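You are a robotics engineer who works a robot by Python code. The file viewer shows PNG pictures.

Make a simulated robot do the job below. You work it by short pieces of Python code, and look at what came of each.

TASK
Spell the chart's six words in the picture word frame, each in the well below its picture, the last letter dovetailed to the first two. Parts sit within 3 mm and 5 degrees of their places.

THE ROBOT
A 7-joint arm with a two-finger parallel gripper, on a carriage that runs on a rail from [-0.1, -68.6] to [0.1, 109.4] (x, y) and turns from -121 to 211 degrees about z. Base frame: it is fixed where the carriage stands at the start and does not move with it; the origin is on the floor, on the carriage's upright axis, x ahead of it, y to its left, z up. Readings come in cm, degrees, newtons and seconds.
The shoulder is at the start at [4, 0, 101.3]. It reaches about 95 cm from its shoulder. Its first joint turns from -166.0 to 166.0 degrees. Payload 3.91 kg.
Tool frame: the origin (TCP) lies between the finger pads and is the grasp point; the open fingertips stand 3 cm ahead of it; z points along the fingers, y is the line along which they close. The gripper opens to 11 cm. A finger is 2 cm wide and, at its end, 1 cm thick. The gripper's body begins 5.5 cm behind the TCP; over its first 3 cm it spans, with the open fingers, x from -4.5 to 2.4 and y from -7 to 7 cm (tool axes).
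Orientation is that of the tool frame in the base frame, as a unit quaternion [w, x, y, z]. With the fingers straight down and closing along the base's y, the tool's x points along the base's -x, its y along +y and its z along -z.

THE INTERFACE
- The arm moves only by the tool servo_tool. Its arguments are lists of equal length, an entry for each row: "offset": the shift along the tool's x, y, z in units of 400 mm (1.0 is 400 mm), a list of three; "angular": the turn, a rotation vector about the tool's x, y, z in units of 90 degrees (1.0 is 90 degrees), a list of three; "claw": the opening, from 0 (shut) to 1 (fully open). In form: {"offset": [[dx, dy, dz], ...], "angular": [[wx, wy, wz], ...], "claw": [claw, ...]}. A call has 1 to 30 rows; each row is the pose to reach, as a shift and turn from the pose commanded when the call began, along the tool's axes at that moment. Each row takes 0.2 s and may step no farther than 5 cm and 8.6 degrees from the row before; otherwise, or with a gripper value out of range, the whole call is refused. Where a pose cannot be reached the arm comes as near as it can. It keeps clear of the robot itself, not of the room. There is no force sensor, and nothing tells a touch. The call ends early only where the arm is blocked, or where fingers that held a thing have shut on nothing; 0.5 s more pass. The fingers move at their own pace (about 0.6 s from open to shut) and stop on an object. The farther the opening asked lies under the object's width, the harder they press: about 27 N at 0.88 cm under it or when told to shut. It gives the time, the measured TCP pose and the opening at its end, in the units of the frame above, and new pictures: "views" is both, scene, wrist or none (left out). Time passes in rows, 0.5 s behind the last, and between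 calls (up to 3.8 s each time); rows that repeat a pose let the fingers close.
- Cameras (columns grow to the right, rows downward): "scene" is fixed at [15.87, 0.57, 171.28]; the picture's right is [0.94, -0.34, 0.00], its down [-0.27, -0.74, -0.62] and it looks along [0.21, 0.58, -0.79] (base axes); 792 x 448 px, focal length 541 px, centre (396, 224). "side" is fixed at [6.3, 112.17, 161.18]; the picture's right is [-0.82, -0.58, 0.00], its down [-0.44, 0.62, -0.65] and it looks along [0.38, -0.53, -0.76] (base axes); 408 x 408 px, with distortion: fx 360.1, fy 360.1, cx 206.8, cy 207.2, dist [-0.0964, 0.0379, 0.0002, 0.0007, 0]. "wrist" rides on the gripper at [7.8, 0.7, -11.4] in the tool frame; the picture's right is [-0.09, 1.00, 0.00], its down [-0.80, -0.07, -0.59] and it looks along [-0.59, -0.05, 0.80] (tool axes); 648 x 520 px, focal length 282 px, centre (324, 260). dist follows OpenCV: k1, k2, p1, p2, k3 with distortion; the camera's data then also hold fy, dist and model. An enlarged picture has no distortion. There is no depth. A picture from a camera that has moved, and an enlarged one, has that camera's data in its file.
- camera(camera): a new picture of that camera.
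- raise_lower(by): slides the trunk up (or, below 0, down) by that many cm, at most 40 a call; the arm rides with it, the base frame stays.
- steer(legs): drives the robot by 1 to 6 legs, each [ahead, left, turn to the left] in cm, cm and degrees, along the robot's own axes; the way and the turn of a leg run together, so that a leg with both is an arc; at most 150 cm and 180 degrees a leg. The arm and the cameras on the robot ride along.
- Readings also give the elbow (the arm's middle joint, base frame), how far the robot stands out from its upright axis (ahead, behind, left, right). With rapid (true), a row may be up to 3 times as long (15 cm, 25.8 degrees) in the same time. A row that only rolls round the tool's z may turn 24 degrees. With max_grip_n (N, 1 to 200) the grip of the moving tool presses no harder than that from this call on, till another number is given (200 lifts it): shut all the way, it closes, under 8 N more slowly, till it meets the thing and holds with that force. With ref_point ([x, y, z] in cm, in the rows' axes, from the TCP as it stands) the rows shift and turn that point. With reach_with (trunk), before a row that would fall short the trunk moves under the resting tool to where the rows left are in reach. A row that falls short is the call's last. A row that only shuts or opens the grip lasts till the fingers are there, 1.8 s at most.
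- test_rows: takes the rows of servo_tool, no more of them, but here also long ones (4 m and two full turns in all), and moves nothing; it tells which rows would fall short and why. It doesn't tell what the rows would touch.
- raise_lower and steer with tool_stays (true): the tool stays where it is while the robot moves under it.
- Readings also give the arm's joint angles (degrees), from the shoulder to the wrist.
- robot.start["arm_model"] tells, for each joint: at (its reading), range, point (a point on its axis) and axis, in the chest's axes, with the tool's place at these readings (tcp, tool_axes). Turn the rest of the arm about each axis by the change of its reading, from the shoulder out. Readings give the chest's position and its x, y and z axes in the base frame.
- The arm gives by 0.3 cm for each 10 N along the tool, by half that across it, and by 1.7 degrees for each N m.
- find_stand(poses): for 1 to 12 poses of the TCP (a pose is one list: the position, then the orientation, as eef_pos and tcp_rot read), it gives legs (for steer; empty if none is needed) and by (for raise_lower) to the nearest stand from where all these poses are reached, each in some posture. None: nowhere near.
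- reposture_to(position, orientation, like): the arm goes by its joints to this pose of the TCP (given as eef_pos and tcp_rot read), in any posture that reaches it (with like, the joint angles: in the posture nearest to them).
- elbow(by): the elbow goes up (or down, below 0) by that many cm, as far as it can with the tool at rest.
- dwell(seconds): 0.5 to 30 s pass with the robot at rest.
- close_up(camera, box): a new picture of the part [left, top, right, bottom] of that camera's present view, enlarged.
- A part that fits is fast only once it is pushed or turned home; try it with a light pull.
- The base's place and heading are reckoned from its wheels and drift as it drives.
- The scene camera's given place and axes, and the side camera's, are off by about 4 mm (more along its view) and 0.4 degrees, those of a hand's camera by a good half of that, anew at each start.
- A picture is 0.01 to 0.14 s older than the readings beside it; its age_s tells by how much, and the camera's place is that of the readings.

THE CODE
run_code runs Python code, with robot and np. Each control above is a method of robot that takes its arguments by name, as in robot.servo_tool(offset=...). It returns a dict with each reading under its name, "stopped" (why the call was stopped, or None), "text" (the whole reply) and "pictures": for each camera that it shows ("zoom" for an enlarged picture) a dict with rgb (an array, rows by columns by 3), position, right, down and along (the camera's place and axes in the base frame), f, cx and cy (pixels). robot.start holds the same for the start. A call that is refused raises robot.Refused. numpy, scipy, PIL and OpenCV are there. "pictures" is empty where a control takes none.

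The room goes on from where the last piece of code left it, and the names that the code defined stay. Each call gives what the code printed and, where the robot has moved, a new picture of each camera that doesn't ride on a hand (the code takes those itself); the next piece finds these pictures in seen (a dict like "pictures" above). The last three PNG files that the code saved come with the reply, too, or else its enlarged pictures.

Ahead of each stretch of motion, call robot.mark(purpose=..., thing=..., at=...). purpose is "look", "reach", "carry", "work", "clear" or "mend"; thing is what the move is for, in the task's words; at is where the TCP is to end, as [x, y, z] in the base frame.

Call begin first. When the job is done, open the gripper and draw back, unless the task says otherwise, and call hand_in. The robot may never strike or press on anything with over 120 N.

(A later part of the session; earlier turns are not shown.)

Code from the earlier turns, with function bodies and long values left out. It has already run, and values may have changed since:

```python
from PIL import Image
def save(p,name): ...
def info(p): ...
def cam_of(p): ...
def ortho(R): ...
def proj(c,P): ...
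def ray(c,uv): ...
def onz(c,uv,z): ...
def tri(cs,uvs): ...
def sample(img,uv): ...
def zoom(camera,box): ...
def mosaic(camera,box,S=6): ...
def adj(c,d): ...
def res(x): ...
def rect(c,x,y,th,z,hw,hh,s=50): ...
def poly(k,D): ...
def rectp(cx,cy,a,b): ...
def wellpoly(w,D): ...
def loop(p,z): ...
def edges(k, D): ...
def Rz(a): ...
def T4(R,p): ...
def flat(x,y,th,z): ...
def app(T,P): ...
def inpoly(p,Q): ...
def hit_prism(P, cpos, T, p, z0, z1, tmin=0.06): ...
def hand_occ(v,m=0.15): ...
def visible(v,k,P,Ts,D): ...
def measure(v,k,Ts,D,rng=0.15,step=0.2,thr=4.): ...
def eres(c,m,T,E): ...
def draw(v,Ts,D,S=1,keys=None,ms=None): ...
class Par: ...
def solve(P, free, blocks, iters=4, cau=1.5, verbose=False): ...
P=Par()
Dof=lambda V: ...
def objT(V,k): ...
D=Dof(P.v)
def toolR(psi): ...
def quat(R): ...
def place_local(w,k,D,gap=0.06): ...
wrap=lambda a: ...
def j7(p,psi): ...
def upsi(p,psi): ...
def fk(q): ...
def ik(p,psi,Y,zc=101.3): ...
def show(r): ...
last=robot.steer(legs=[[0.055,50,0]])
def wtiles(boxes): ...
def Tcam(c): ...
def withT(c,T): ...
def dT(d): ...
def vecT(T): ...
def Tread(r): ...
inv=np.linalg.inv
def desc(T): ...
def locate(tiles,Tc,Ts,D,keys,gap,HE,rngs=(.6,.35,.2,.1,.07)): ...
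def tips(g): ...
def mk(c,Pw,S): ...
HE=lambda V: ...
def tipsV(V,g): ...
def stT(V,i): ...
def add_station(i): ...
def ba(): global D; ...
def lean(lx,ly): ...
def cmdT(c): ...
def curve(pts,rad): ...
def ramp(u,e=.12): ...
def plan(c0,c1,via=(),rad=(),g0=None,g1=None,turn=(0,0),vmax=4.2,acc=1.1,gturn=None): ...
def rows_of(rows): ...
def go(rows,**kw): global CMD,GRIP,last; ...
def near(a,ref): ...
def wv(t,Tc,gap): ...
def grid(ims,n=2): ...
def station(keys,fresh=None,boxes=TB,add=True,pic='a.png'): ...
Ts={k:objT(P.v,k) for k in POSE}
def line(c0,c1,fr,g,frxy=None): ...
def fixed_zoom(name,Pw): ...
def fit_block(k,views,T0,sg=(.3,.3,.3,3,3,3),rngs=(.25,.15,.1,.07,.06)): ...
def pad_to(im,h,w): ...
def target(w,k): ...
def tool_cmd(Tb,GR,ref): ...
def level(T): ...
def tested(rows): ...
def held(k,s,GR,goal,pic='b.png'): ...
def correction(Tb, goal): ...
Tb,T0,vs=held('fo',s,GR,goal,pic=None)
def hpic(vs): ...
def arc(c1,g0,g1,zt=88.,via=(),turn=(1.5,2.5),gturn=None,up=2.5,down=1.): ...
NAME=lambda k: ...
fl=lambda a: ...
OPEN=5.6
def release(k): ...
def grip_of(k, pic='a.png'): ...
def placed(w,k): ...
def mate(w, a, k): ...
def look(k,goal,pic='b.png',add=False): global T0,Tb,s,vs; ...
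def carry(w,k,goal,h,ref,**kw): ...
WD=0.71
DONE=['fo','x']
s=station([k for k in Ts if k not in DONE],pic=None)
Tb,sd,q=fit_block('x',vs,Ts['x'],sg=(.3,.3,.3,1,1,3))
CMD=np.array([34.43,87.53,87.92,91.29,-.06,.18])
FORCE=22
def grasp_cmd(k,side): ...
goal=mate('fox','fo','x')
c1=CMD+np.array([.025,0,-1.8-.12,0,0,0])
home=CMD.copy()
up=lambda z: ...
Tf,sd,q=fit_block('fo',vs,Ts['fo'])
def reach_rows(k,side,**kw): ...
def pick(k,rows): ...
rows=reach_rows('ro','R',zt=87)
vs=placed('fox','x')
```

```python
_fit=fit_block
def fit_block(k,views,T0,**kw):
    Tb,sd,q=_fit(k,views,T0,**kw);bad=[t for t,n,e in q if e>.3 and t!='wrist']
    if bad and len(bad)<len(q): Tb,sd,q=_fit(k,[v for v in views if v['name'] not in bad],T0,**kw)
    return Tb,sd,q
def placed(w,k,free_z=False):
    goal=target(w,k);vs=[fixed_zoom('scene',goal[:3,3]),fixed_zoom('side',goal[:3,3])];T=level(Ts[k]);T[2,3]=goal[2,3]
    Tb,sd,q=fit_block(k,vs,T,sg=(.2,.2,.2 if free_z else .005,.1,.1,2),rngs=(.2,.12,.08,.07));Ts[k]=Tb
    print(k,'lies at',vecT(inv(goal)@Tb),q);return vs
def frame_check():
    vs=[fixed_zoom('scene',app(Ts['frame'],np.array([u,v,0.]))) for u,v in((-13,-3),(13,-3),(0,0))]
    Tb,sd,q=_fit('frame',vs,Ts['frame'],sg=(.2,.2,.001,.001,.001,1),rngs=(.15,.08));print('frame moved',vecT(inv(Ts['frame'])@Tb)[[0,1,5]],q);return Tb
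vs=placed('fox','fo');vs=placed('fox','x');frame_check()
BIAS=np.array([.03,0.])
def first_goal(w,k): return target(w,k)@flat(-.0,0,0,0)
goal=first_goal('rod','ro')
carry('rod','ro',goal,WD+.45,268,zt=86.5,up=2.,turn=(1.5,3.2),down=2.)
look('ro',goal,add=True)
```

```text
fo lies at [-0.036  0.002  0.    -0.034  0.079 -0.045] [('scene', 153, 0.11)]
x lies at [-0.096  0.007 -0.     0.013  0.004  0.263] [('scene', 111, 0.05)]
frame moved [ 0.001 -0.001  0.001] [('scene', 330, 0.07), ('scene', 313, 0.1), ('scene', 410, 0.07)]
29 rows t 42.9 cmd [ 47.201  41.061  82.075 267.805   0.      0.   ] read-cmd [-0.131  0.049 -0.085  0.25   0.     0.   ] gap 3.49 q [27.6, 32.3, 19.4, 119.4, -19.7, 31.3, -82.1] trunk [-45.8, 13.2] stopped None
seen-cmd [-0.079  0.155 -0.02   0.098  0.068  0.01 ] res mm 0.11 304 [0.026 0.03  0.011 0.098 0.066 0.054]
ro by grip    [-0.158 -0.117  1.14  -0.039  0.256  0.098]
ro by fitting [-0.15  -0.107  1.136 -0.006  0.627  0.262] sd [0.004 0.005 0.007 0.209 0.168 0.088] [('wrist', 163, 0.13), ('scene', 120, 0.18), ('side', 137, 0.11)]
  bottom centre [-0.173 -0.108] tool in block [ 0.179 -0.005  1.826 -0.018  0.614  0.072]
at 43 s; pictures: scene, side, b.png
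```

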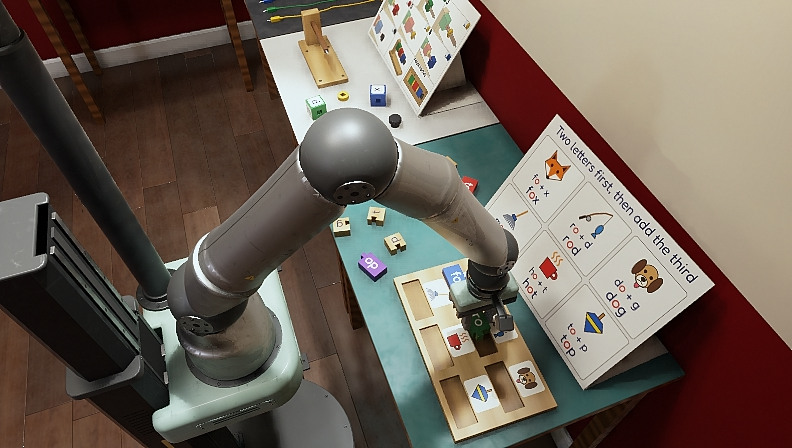

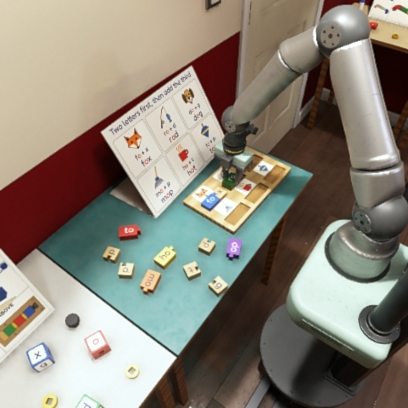

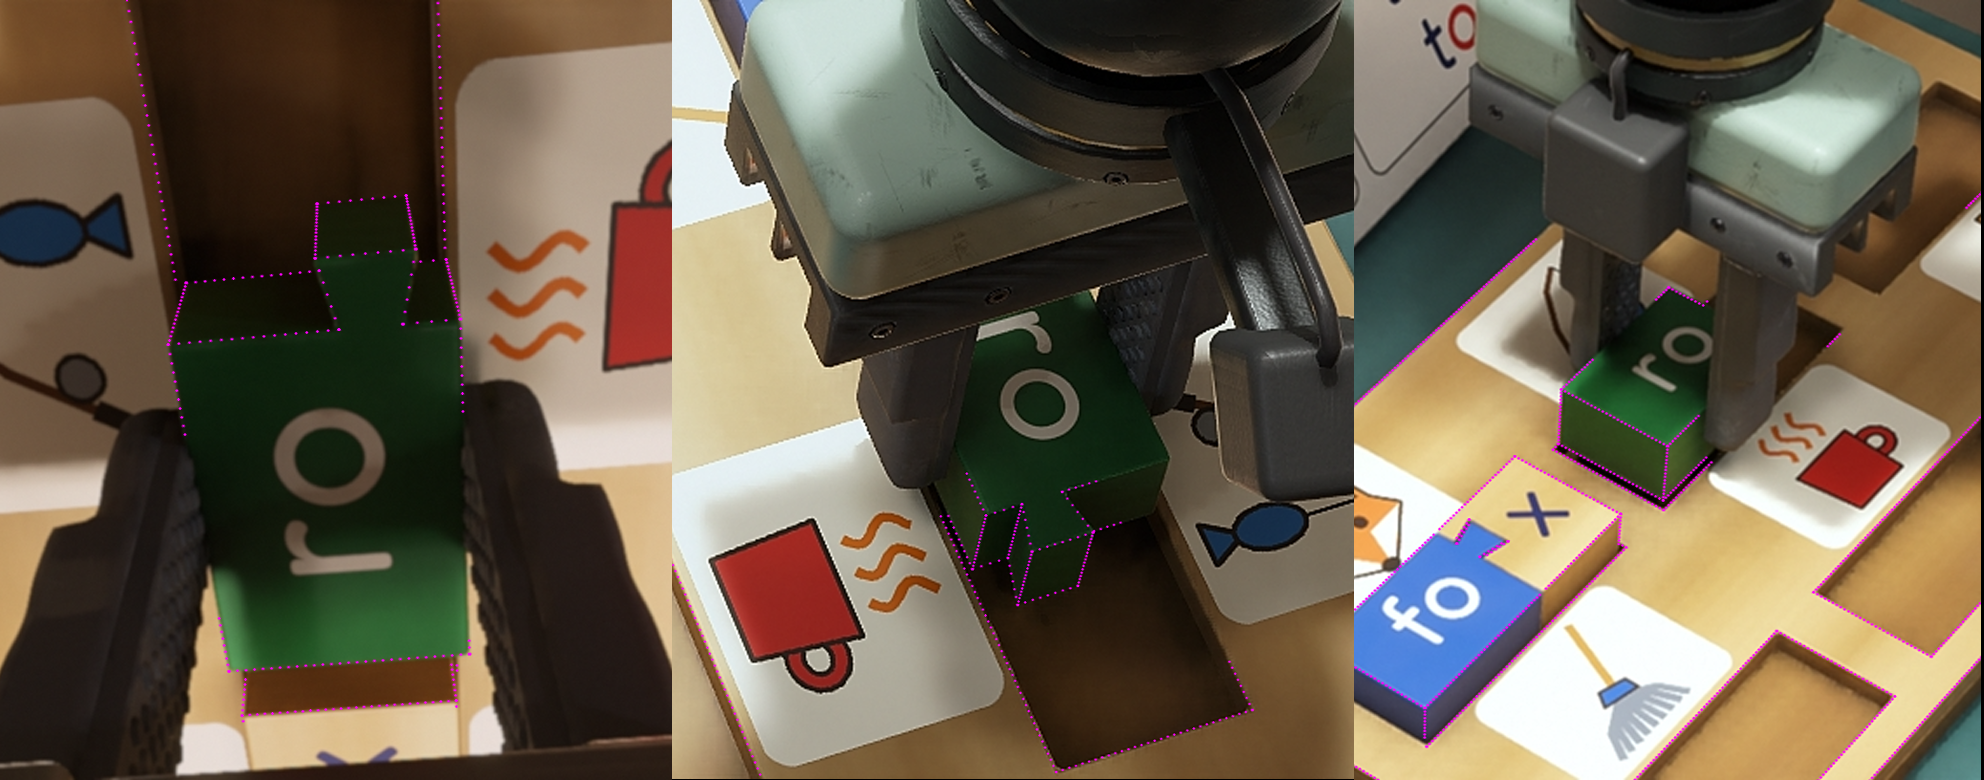

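```python
STATIC=np.array([.02,.05])
def est():
    # block pose: fitted place, with the lean that the grip gives
    m=np.array([0,0,-D['H']/2]);T=T4(Rz(.5*wrap(desc(Tb)[3]-desc(T0)[3]))@T0[:3,:3],np.zeros(3));T[:3,3]=.7*app(Tb,m)+.3*app(T0,m)-T[:3,:3]@m;return T
def step_cmd(goal,h,decay=0.,du=0.):
    d=correction(est(),goal@flat(du,0,0,0));e=(s['Tc']@inv(HE(P.v)))[:3,3]-CMD[:3]
    d[:2]+=decay*(e[:2]-STATIC);d[2]+=h+e[2]*.7;print('step',d);return CMD+d
c1=step_cmd(goal,.35,.4,.03)
go(line(CMD,c1,[.12,.45,1],0,[1,1,1]))
look('ro',goal,pic=None)
```

```text
step [ 0.063 -0.155 -0.802 -0.18   0.     0.   ]
3 rows t 43.8 cmd [ 47.263  40.906  81.273 267.625   0.      0.   ] read-cmd [-0.063  0.014  0.037 -0.218  0.166  0.158] gap 3.49 q [27.3, 33.3, 18.7, 119.2, -20.1, 30.4, -81.5] trunk [-45.8, 13.2] stopped None
seen-cmd [-0.053  0.085  0.03  -0.133  0.095  0.02 ] res mm 0.1 266 [0.026 0.03  0.011 0.103 0.068 0.058]
ro by grip    [ 0.062 -0.016  0.389 -0.012  0.268 -0.313]
ro by fitting [ 0.092 -0.009  0.404  0.314  0.457  0.118] sd [0.005 0.005 0.009 0.253 0.185 0.104] [('wrist', 136, 0.15), ('scene', 82, 0.19), ('side', 87, 0.12)]
  bottom centre [0.075 0.003] tool in block [ 0.163  0.005  1.807 -0.285  0.433 -0.221]
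at 44 s; pictures: scene, side, 254_zoom.png, 255_zoom.png, 256_zoom.png
```

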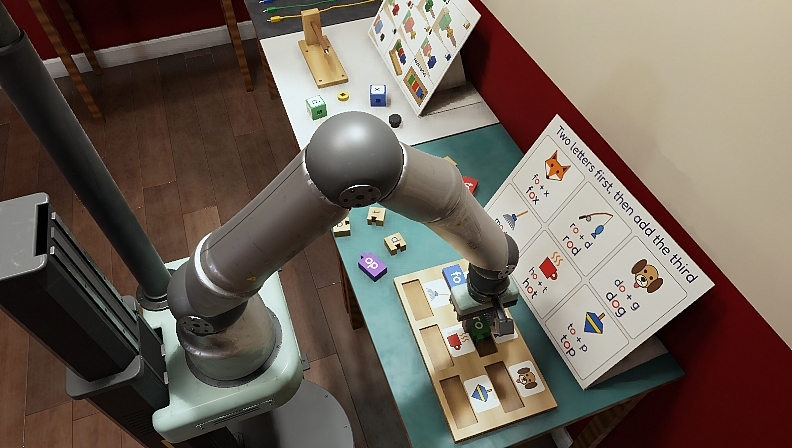

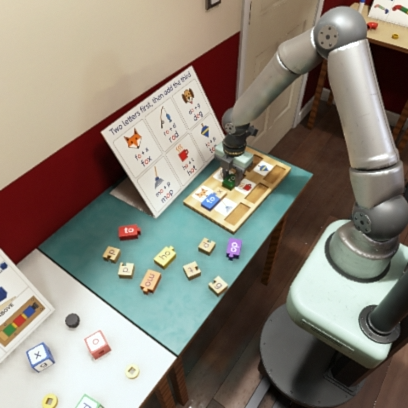

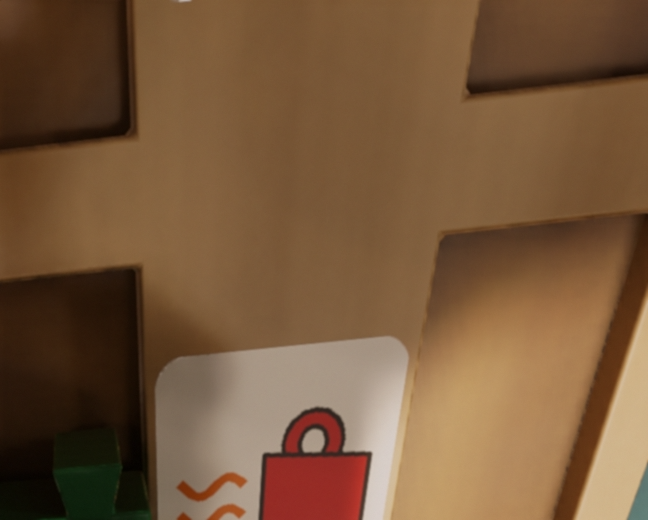

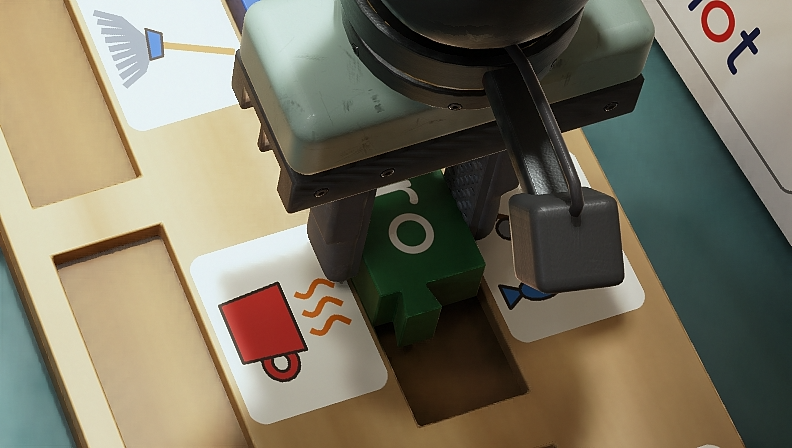

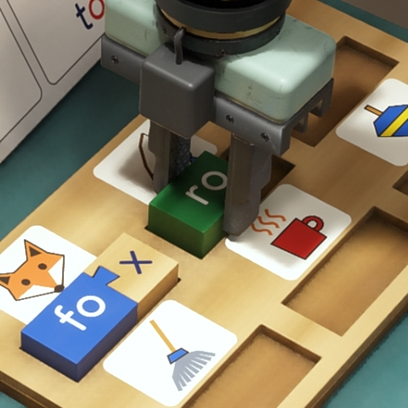

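```python
c1=step_cmd(goal,-.04,0,-.03)
go(line(CMD,c1,[.5,1],0,[1,1]))
look('ro',goal,pic=None)
e=vecT(inv(goal)@est());print(e);assert abs(e[2])<.09 and e[0]<.035 and abs(e[1])<.07
rows=reach_rows('d','L',zt=86.5)
release('ro');pick('d',rows);GR=grip_of('d');vs=placed('rod','ro')
```

```text
step [ 0.011  0.105 -0.418  0.097  0.     0.   ]
2 rows t 44.5 cmd [ 47.275  41.011  80.855 267.722   0.      0.   ] read-cmd [-0.055 -0.051  0.205 -0.314  0.083  0.079] gap 3.49 q [26.8, 33.8, 18.4, 119.2, -20.4, 30.0, -81.1] trunk [-45.8, 13.2] stopped None
seen-cmd [-0.033  0.106  0.072 -0.234  0.04  -0.013] res mm 0.1 250 [0.025 0.03  0.011 0.106 0.066 0.061]
ro by grip    [-0.064  0.008  0.012 -0.065  0.232 -0.317]
ro by fitting [-0.039  0.026  0.017  0.255  0.493  0.122] sd [0.006 0.005 0.009 0.273 0.195 0.104] [('wrist', 127, 0.15), ('scene', 71, 0.15), ('side', 83, 0.1)]
  bottom centre [-0.057  0.035] tool in block [ 0.165 -0.005  1.817 -0.293  0.504 -0.215]
[-0.05   0.025  0.015 -0.066  0.232 -0.097]
1 rows t 45.1 cmd [ 47.275  41.011  80.855 267.722   0.      0.   ] read-cmd [-0.055 -0.051  0.195 -0.314  0.083  0.079] gap 5.58 q [26.8, 33.8, 18.4, 119.2, -20.4, 30.0, -81.1] trunk [-45.8, 13.2] stopped None
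18 rows t 49.7 cmd [ 52.503  84.288  79.88  302.191   0.      0.   ] read-cmd [ 0.177  0.132  0.17  -0.088  0.1   -0.055] gap 3.49 q [-18.0, 52.7, 27.3, 85.3, -29.2, 49.1, -67.0] trunk [-45.8, 13.2] stopped None
block moved [-0.003 -0.191  0.368] seen-cmd [ 0.199  0.043  0.165  0.01   0.144 -0.088] tool in block [  0.133  -0.001   1.945 179.642  -0.152  -0.074] res 0.07
ro lies at [-0.036  0.014  0.001 -0.029 -0.053 -0.159] [('scene', 199, 0.11), ('side', 179, 0.08)]
at 50 s; pictures: scene, side, a.png
```

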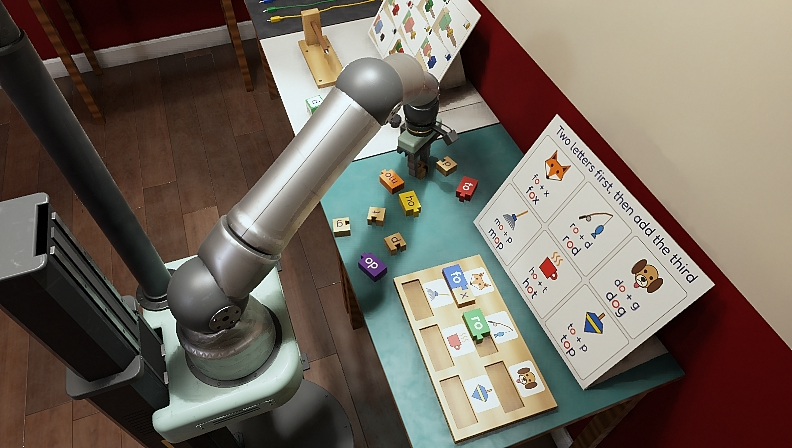

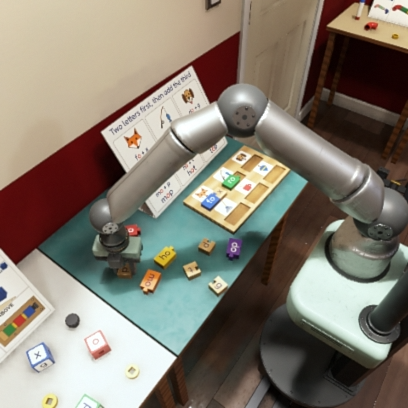

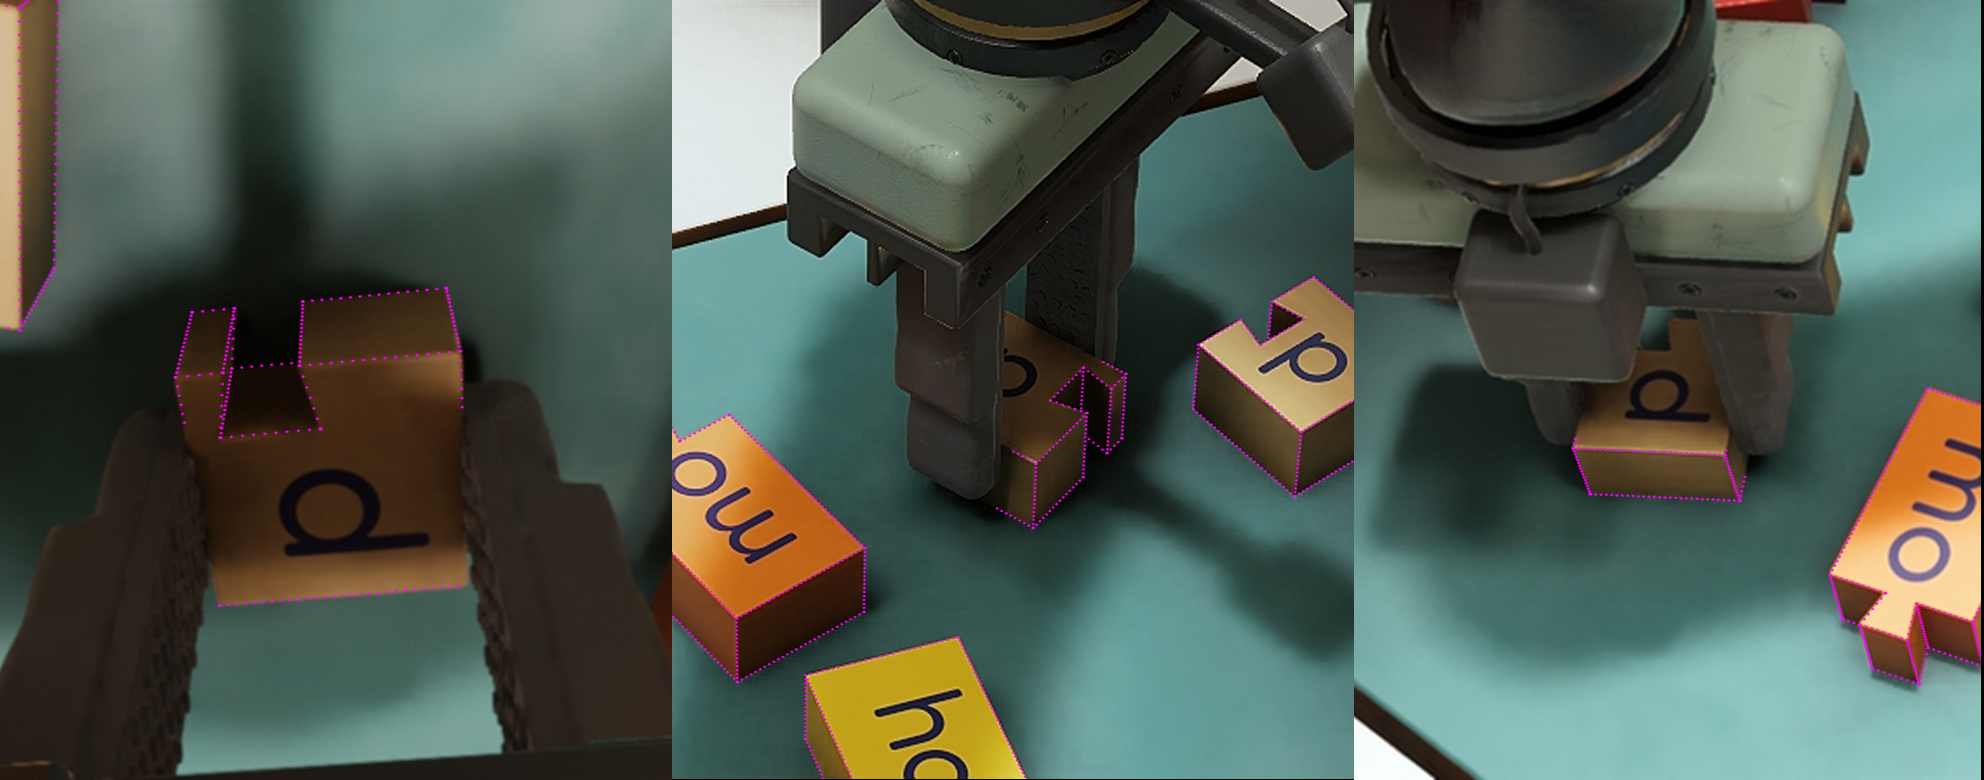

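```python
goal=mate('rod','ro','d');cg=tool_cmd(goal,GR,88)
robot.mark(purpose='carry',thing='the "d" block, to the well of "rod"',at=fl(cg[:3]))
before=zoom('wrist',[270,180,378,266.7])
go(line(CMD,CMD+[0,0,1.,0,0,0],[.4,1],0))
after=zoom('wrist',[270,180,378,266.7])
Image.fromarray((255*(np.hstack([before['img'],after['img']])/255)**.7).astype(np.uint8)).save('a.png')
Tt=Tread(last);v=wv(after,Tt@HE(P.v),3.5);Ts['d']=Tt@GR;T1,sd,q=fit_block('d',[v],Tt@GR);v=wv(before,Tt@HE(P.v),3.5);T2,sd,q=fit_block('d',[v],Tt@GR);print(vecT(inv(T2)@T1),sd,q)
```

```text
slack 0.215 mate vs nominal [-0.017  0.002 -0.     0.     0.    -0.111]
2 rows t 50.4 cmd [ 52.503  84.288  80.88  302.191   0.      0.   ] read-cmd [ 0.067  0.112  0.18  -0.089  0.256 -0.011] gap 3.49 q [-17.8, 51.7, 27.7, 85.5, -28.8, 49.8, -67.1] trunk [-45.8, 13.2] stopped None
[ 0.014 -0.    -0.004 -0.005  0.504  0.014] [0.017 0.01  0.032 0.419 0.333 0.359] [('wrist', 174, 0.05)]
at 50 s; pictures: scene, side, a.png
```

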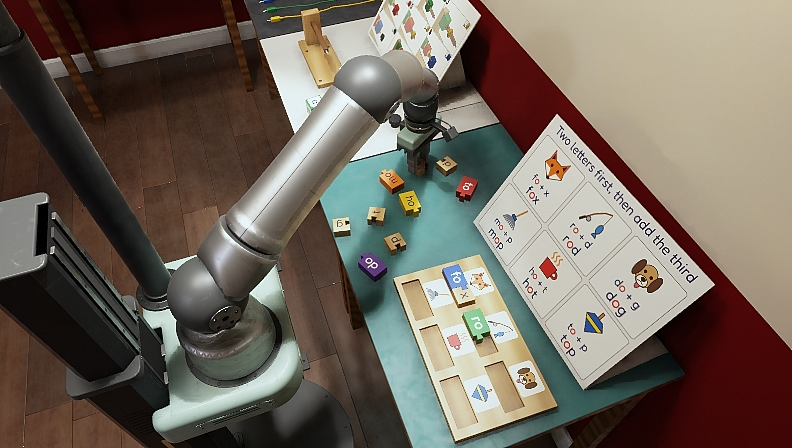

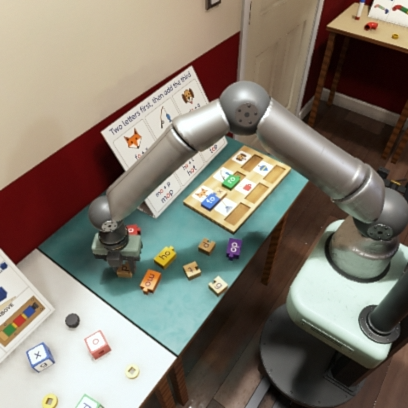

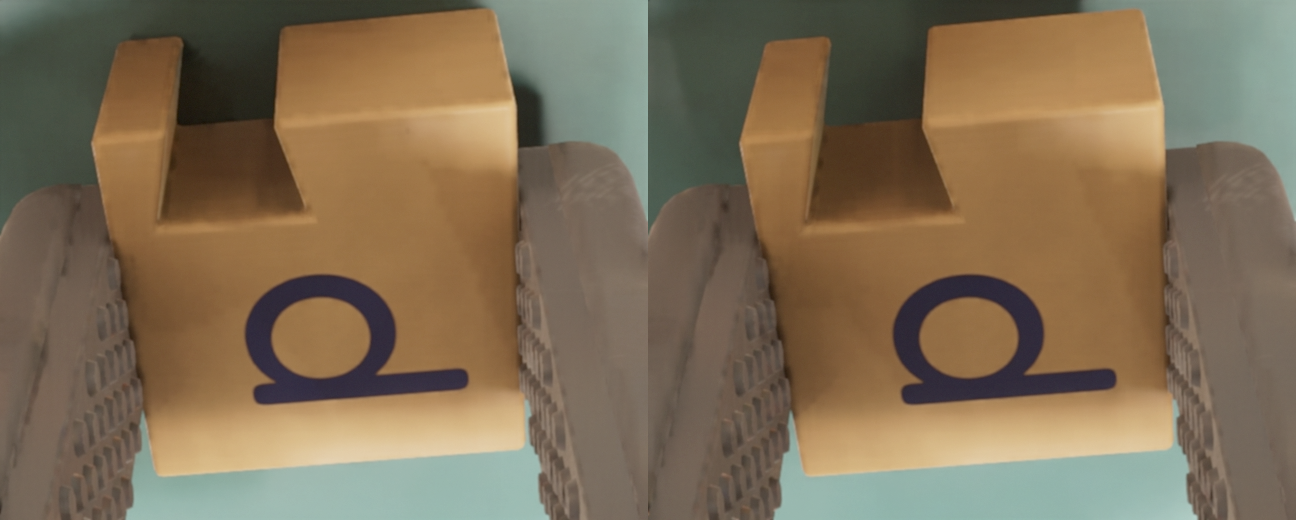

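```python
BIAS=np.array([.0,.04])
carry('rod','d',goal,D['H']+.45,88,zt=86.5,up=1.,turn=(.6,1.5),down=1.)
look('d',goal,add=True)
```

```text
30 rows t 56.9 cmd [47.049 36.662 83.617 87.19   0.     0.   ] read-cmd [-0.019 -0.042  0.013  0.217  0.403 -0.09 ] gap 3.49 q [-0.2, 31.4, -20.5, 117.5, 19.3, 33.9, 58.8] trunk [-45.8, 13.2] stopped None
seen-cmd [ 0.057  0.059 -0.054  0.199  0.293  0.215] res mm 0.07 431 [0.02  0.025 0.009 0.082 0.049 0.049]
d by grip    [-0.024  0.068  2.523  0.358  0.075  0.197]
d by fitting [-0.031  0.069  2.531  0.526 -0.222  0.289] sd [0.005 0.006 0.007 0.224 0.19  0.144] [('wrist', 161, 0.09), ('scene', 89, 0.11), ('side', 168, 0.14)]
  bottom centre [-0.022  0.088] tool in block [  0.15    0.003   1.937 179.549  -0.45   -0.242]
at 57 s; pictures: scene, side, b.png
```

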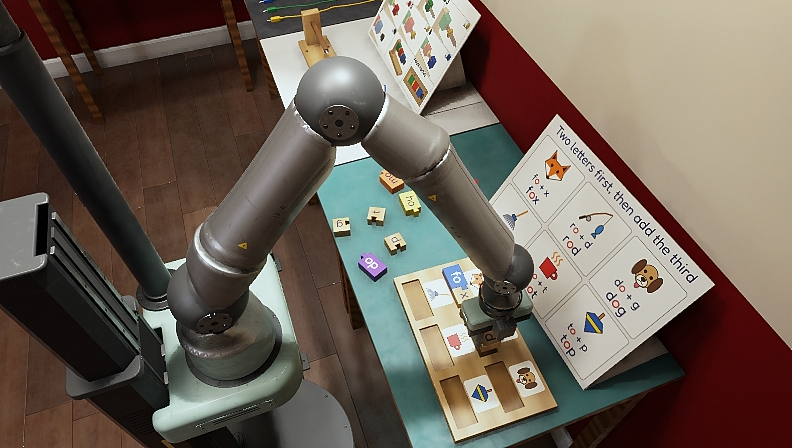

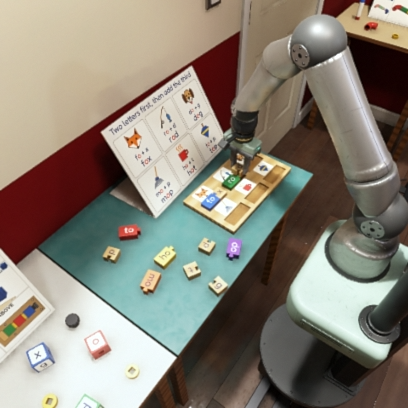

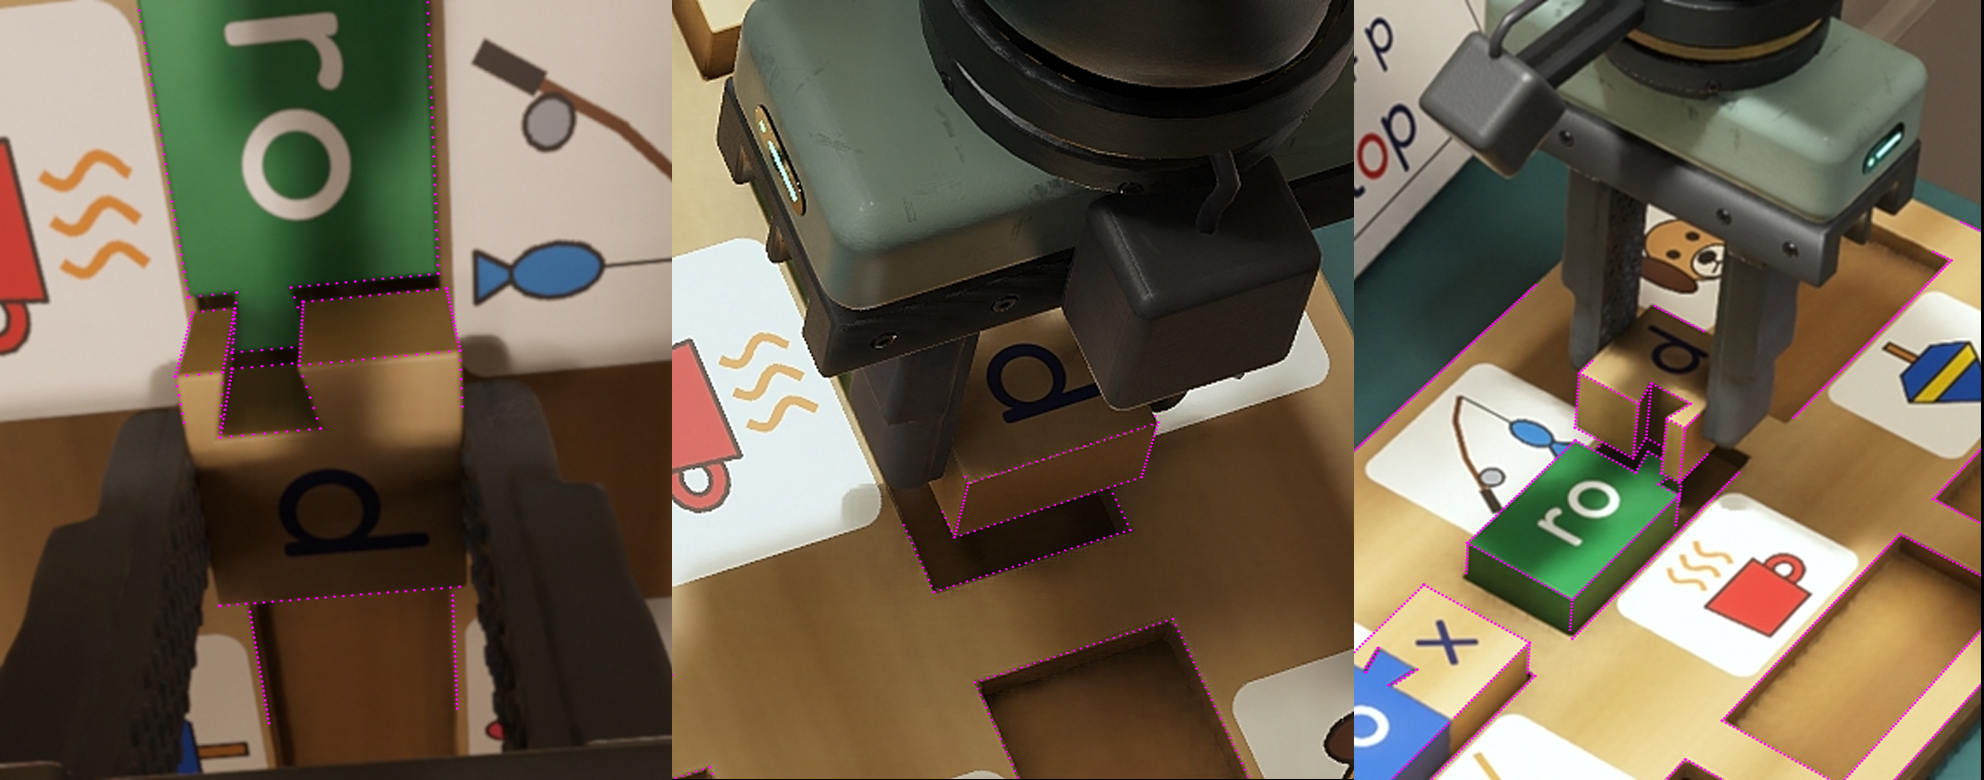

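```python
def enter(k,goal,decay=.6):
    c1=step_cmd(goal,D['H']-.35,decay)
    go(line(CMD,c1,[.15,.5,1],0,[1,1,1]));look(k,goal)
    e=vecT(inv(goal)@est());print('entered?',e);return e
def slide_home(k,a,goal):
    c1=step_cmd(goal,-.12,0);c1[[0,1,3]]=CMD[[0,1,3]]+.7*(c1-CMD)[[0,1,3]]
    robot.mark(purpose='work',thing=NAME(k)+', pressed home on the dovetail of "%s"'%a,at=fl(c1[:3]))
    go(line(CMD,c1,[.22,.48,.7,.88,1],0,[1,1,1,1,1]));look(k,goal)
    e=vecT(inv(goal)@est());print('home?',e);return e
e=enter('d',goal)
assert e[2]<D['H']-.2 and abs(e[1])<.08 and abs(e[0])<.1
e=slide_home('d','ro',goal)
```

```text
step [-0.056 -0.018 -0.79  -0.243  0.     0.   ]
3 rows t 57.8 cmd [46.993 36.644 82.827 86.948  0.     0.   ] read-cmd [-0.043  0.076  0.033 -0.026 -0.079  0.083] gap 3.49 q [0.1, 32.5, -20.2, 117.3, 19.7, 33.7, 58.8] trunk [-45.8, 13.2] stopped None
seen-cmd [ 0.069  0.074  0.    -0.059 -0.252  0.449] res mm 0.07 413 [0.021 0.025 0.009 0.083 0.052 0.052]
d by grip    [-0.027  0.006  1.788 -0.199  0.285 -0.3  ]
d by fitting [-0.036 -0.003  1.786 -0.136  0.245 -0.344] sd [0.005 0.006 0.008 0.243 0.21  0.151] [('wrist', 135, 0.07), ('scene', 90, 0.08), ('side', 132, 0.17)]
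  bottom centre [-0.045 -0.008] tool in block [  0.142   0.01    1.947 179.685  -0.192  -0.138]
entered? [-0.033  0.001  1.787 -0.199  0.285 -0.322]
step [ 0.001 -0.038 -1.907  0.323  0.     0.   ]
5 rows t 59.0 cmd [46.994 36.618 80.921 87.173  0.     0.   ] read-cmd [ 0.026 -0.038  0.149 -0.252 -0.158  0.166] gap 3.49 q [1.4, 34.7, -18.9, 117.2, 21.1, 31.5, 57.6] trunk [-45.8, 13.2] stopped None
seen-cmd [ 0.118  0.082  0.092 -0.22  -0.23   0.463] res mm 0.08 342 [0.018 0.025 0.009 0.089 0.052 0.055]
d by grip    [-0.011  0.058 -0.027 -0.176  0.3   -0.236]
d by fitting [-0.004  0.065 -0.016 -0.027  0.87  -0.005] sd [0.007 0.008 0.016 0.379 0.477 0.249] [('wrist', 38, 0.09), ('scene', 46, 0.11), ('side', 29, 0.13)]
  bottom centre [-0.037  0.064] tool in block [  0.107  -0.004   1.935 179.41    0.418  -0.222]
home? [-0.014  0.065 -0.019 -0.177  0.3   -0.12 ]
at 59 s; pictures: scene, side, b.png
```

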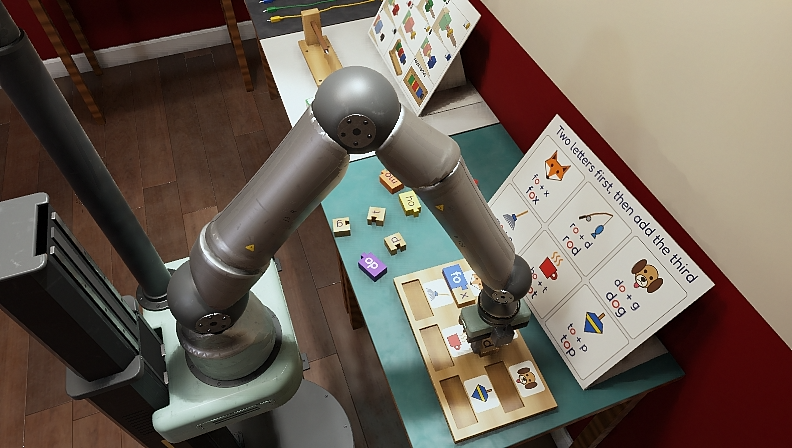

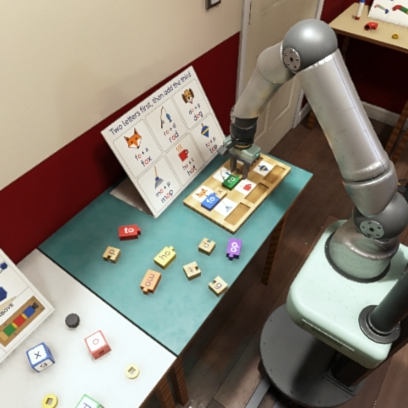

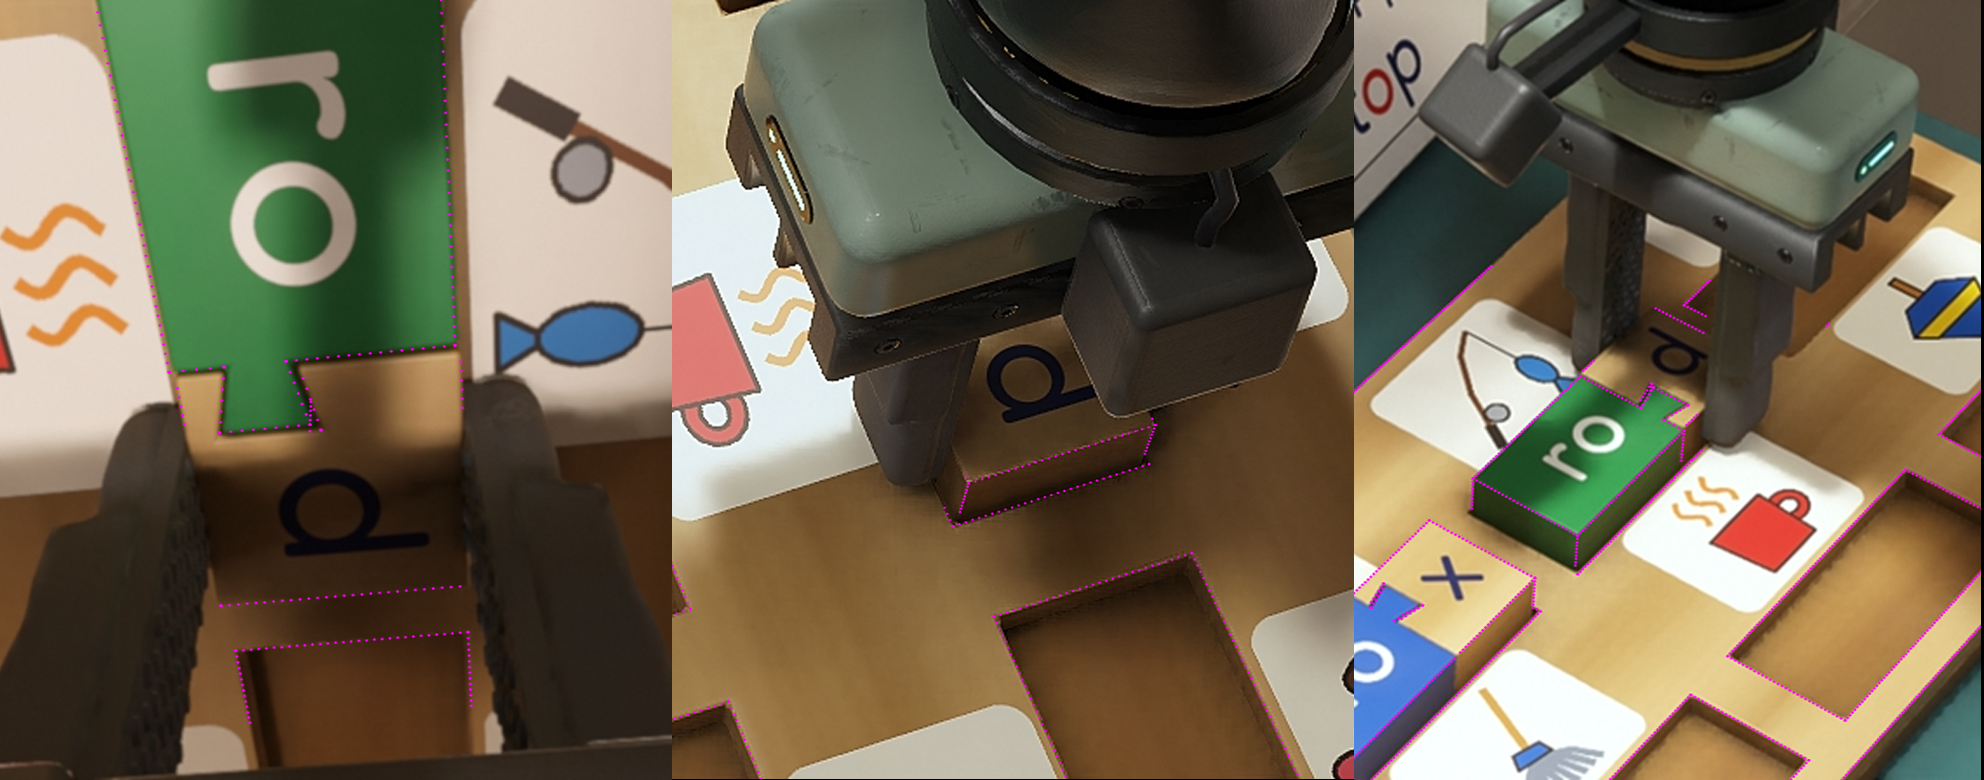

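```python
GD=1.24
rows=reach_rows('do','R',zt=86.5)
release('d');pick('do',rows);GR=grip_of('do');vs=placed('rod','ro');vs=placed('rod','d');frame_check()
Image.fromarray(vs[0]['cam']['img']).save('b.png')
```

```text
1 rows t 59.6 cmd [46.994 36.618 80.921 87.173  0.     0.   ] read-cmd [ 0.016 -0.098 -0.051 -0.173  0.407  0.07 ] gap 5.6 q [1.6, 34.7, -18.6, 117.6, 21.4, 30.5, 57.2] trunk [-45.8, 13.2] stopped None
14 rows t 63.7 cmd [ 33.092  61.413  79.84  113.226   0.      0.   ] read-cmd [-0.112 -0.093  0.15  -0.225  0.     0.   ] gap 3.51 q [-29.8, 24.3, -8.6, 142.2, 14.5, 14.2, 74.6] trunk [-45.8, 13.2] stopped None
block moved [-0.01   0.035  0.191] seen-cmd [-0.024 -0.056 -0.005 -0.238 -0.037 -0.042] tool in block [ 0.068  0.008  1.735 -0.429 -0.024  0.051] res 0.09
ro lies at [-0.032  0.053 -0.    -0.03   0.001  0.371] [('scene', 140, 0.09)]
d lies at [-0.028  0.055  0.     0.01   0.004 -0.347] [('scene', 112, 0.06)]
frame moved [ 0.002 -0.    -0.006] [('scene', 307, 0.09), ('scene', 313, 0.1), ('scene', 360, 0.05)]
at 64 s; pictures: scene, side, a.png, b.png
```

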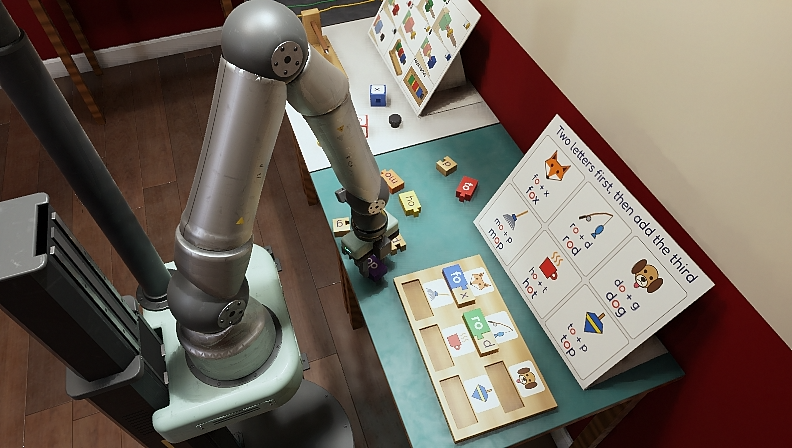

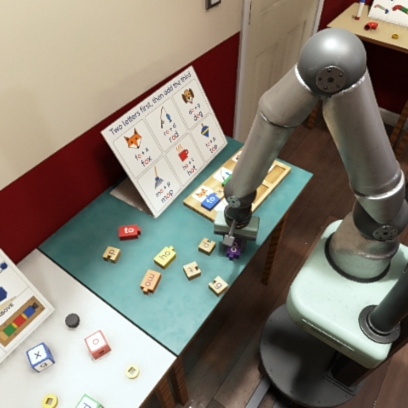

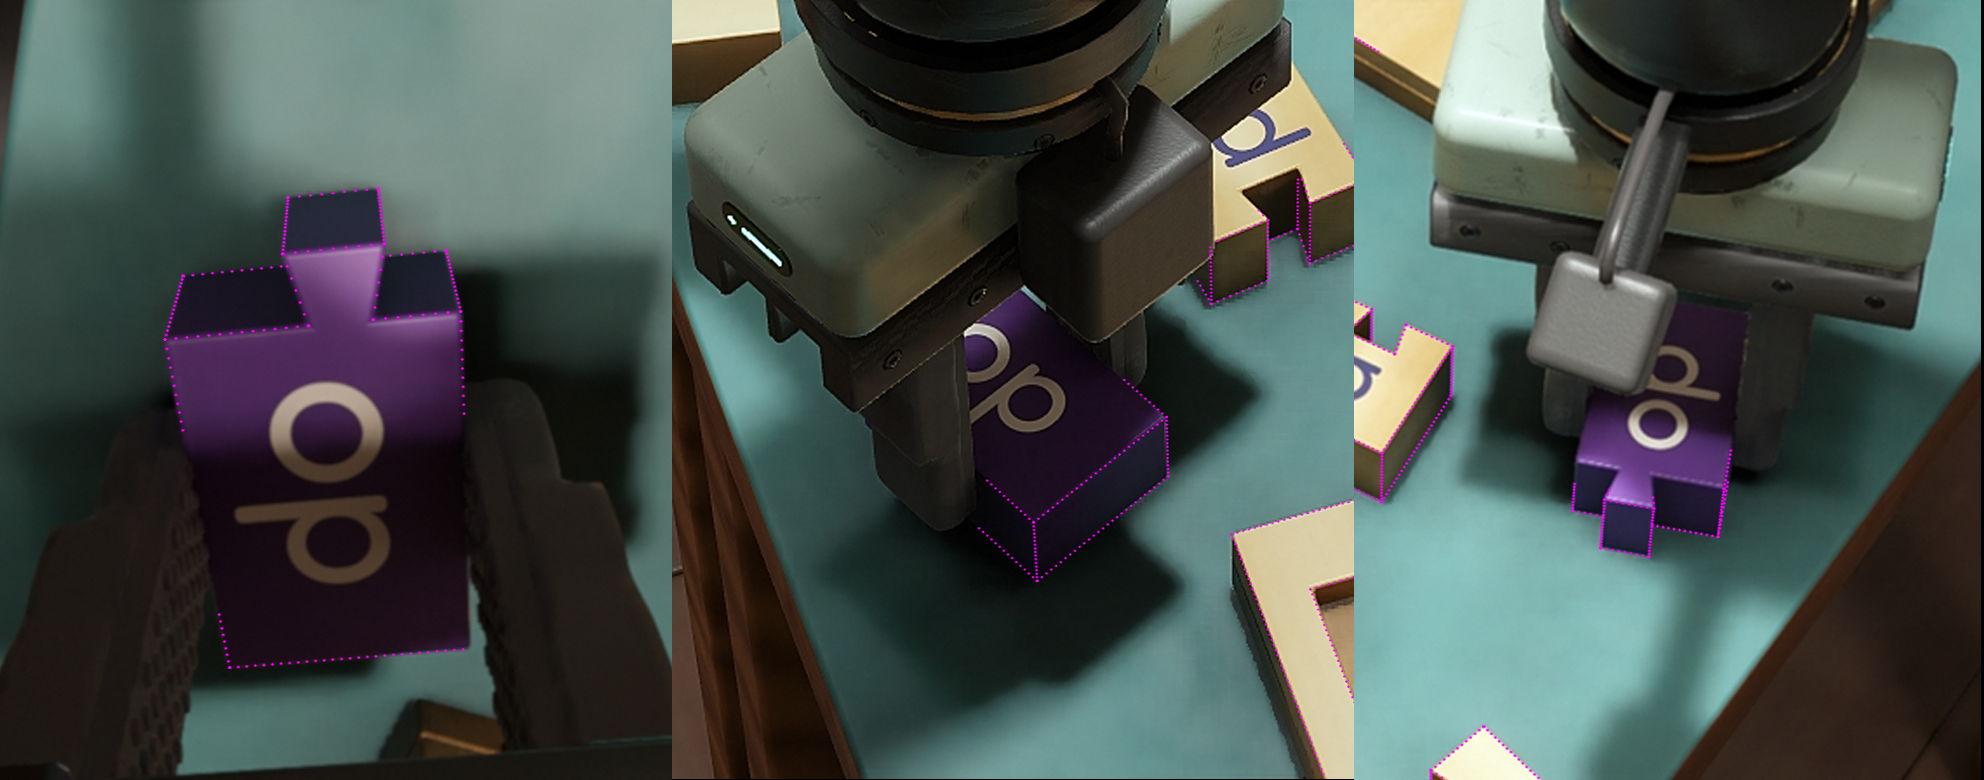

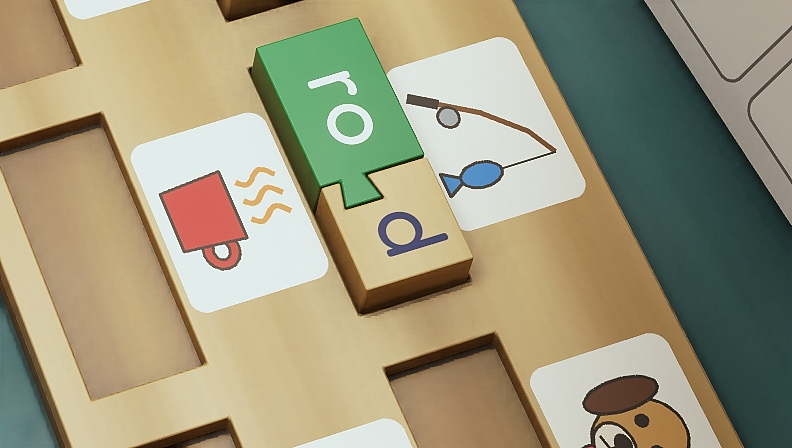

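```python
BIAS=np.array([-.02,.1]);STATIC=np.array([.03,.08])
goal=first_goal('dog','do')
carry('dog','do',goal,WD+.45,268,zt=86.5,up=2.,turn=(1.5,3.2),down=2.)
look('do',goal,add=True)
def enter_well(k,goal):
    e=vecT(inv(goal)@est());assert abs(e[0])<.3 and abs(e[1])<.3 and np.linalg.norm(Tb[:3,3]-T0[:3,3])<.08,e
    c1=step_cmd(goal,.35,.4,.015)
    go(line(CMD,c1,[.12,.45,1],0,[1,1,1]));look(k,goal)
    e=vecT(inv(goal)@est());print('entered?',e);return e
def seat(k,goal):
    c1=step_cmd(goal,-.04,0,-.03)
    go(line(CMD,c1,[.5,1],0,[1,1]));look(k,goal)
    e=vecT(inv(goal)@est());print('seated?',e);return e
e=enter_well('do',goal)
assert e[2]<WD-.2 and abs(e[1])<.11
e=seat('do',goal)
```

```text
24 rows t 69.0 cmd [ 46.82   30.319  81.99  267.231   0.      0.   ] read-cmd [ 0.06   0.091  0.01  -0.148  0.158 -0.166] gap 3.51 q [34.8, 34.3, 12.9, 113.6, -13.4, 33.1, -100.0] trunk [-45.8, 13.2] stopped None
seen-cmd [ 0.064  0.149  0.032 -0.221  0.314 -0.209] res mm 0.05 309 [0.026 0.033 0.01  0.108 0.068 0.051]
do by grip    [-0.046  0.09   1.192  0.272 -0.219 -0.22 ]
do by fitting [-0.017  0.104  1.236  0.446 -0.289 -0.605] sd [0.004 0.005 0.007 0.213 0.166 0.091] [('wrist', 166, 0.17), ('scene', 121, 0.16), ('side', 134, 0.11)]
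  bottom centre [-0.007  0.12 ] tool in block [ 0.042 -0.001  1.691 -0.045 -0.094 -0.123]
step [-0.095 -0.004 -0.85   0.414  0.     0.   ]
3 rows t 69.8 cmd [ 46.725  30.315  81.139 267.644   0.      0.   ] read-cmd [ 0.065  0.005 -0.009 -0.237 -0.241  0.086] gap 3.51 q [34.7, 35.5, 12.8, 113.4, -13.8, 32.7, -100.2] trunk [-45.8, 13.2] stopped None
seen-cmd [ 0.084  0.157  0.001 -0.121 -0.16   0.018] res mm 0.05 271 [0.026 0.031 0.01  0.108 0.069 0.054]
do by grip    [-0.053  0.     0.31  -0.212 -0.012  0.293]
do by fitting [-0.019  0.005  0.322  0.107 -0.28   0.161] sd [0.005 0.005 0.008 0.265 0.182 0.11 ] [('wrist', 137, 0.18), ('scene', 80, 0.21), ('side', 88, 0.15)]
  bottom centre [-0.009  0.009] tool in block [ 0.042  0.013  1.723 -0.298 -0.292 -0.267]
entered? [-0.026  0.008  0.318 -0.212 -0.012  0.227]
step [-0.004  0.005 -0.358 -0.227  0.     0.   ]
2 rows t 70.5 cmd [ 46.721  30.32   80.781 267.418   0.      0.   ] read-cmd [-0.001 -0.02   0.179 -0.011 -0.162  0.004] gap 3.51 q [34.7, 35.8, 12.7, 113.4, -13.9, 32.4, -100.2] trunk [-45.8, 13.2] stopped None
seen-cmd [ 0.066  0.052  0.131  0.104 -0.091  0.008] res mm 0.05 264 [0.026 0.031 0.01  0.108 0.069 0.056]
do by grip    [ 0.048 -0.016  0.083 -0.142 -0.019  0.291]
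do by fitting [ 0.08  -0.004  0.106  0.063 -0.317  0.015] sd [0.005 0.006 0.009 0.274 0.181 0.116] [('wrist', 133, 0.15), ('scene', 73, 0.21), ('side', 82, 0.15)]
  bottom centre [ 0.092 -0.002] tool in block [ 0.045  0.003  1.712 -0.153 -0.322 -0.154]
seated? [ 0.075 -0.005  0.099 -0.142 -0.019  0.153]
at 71 s; pictures: scene, side, b.png
```

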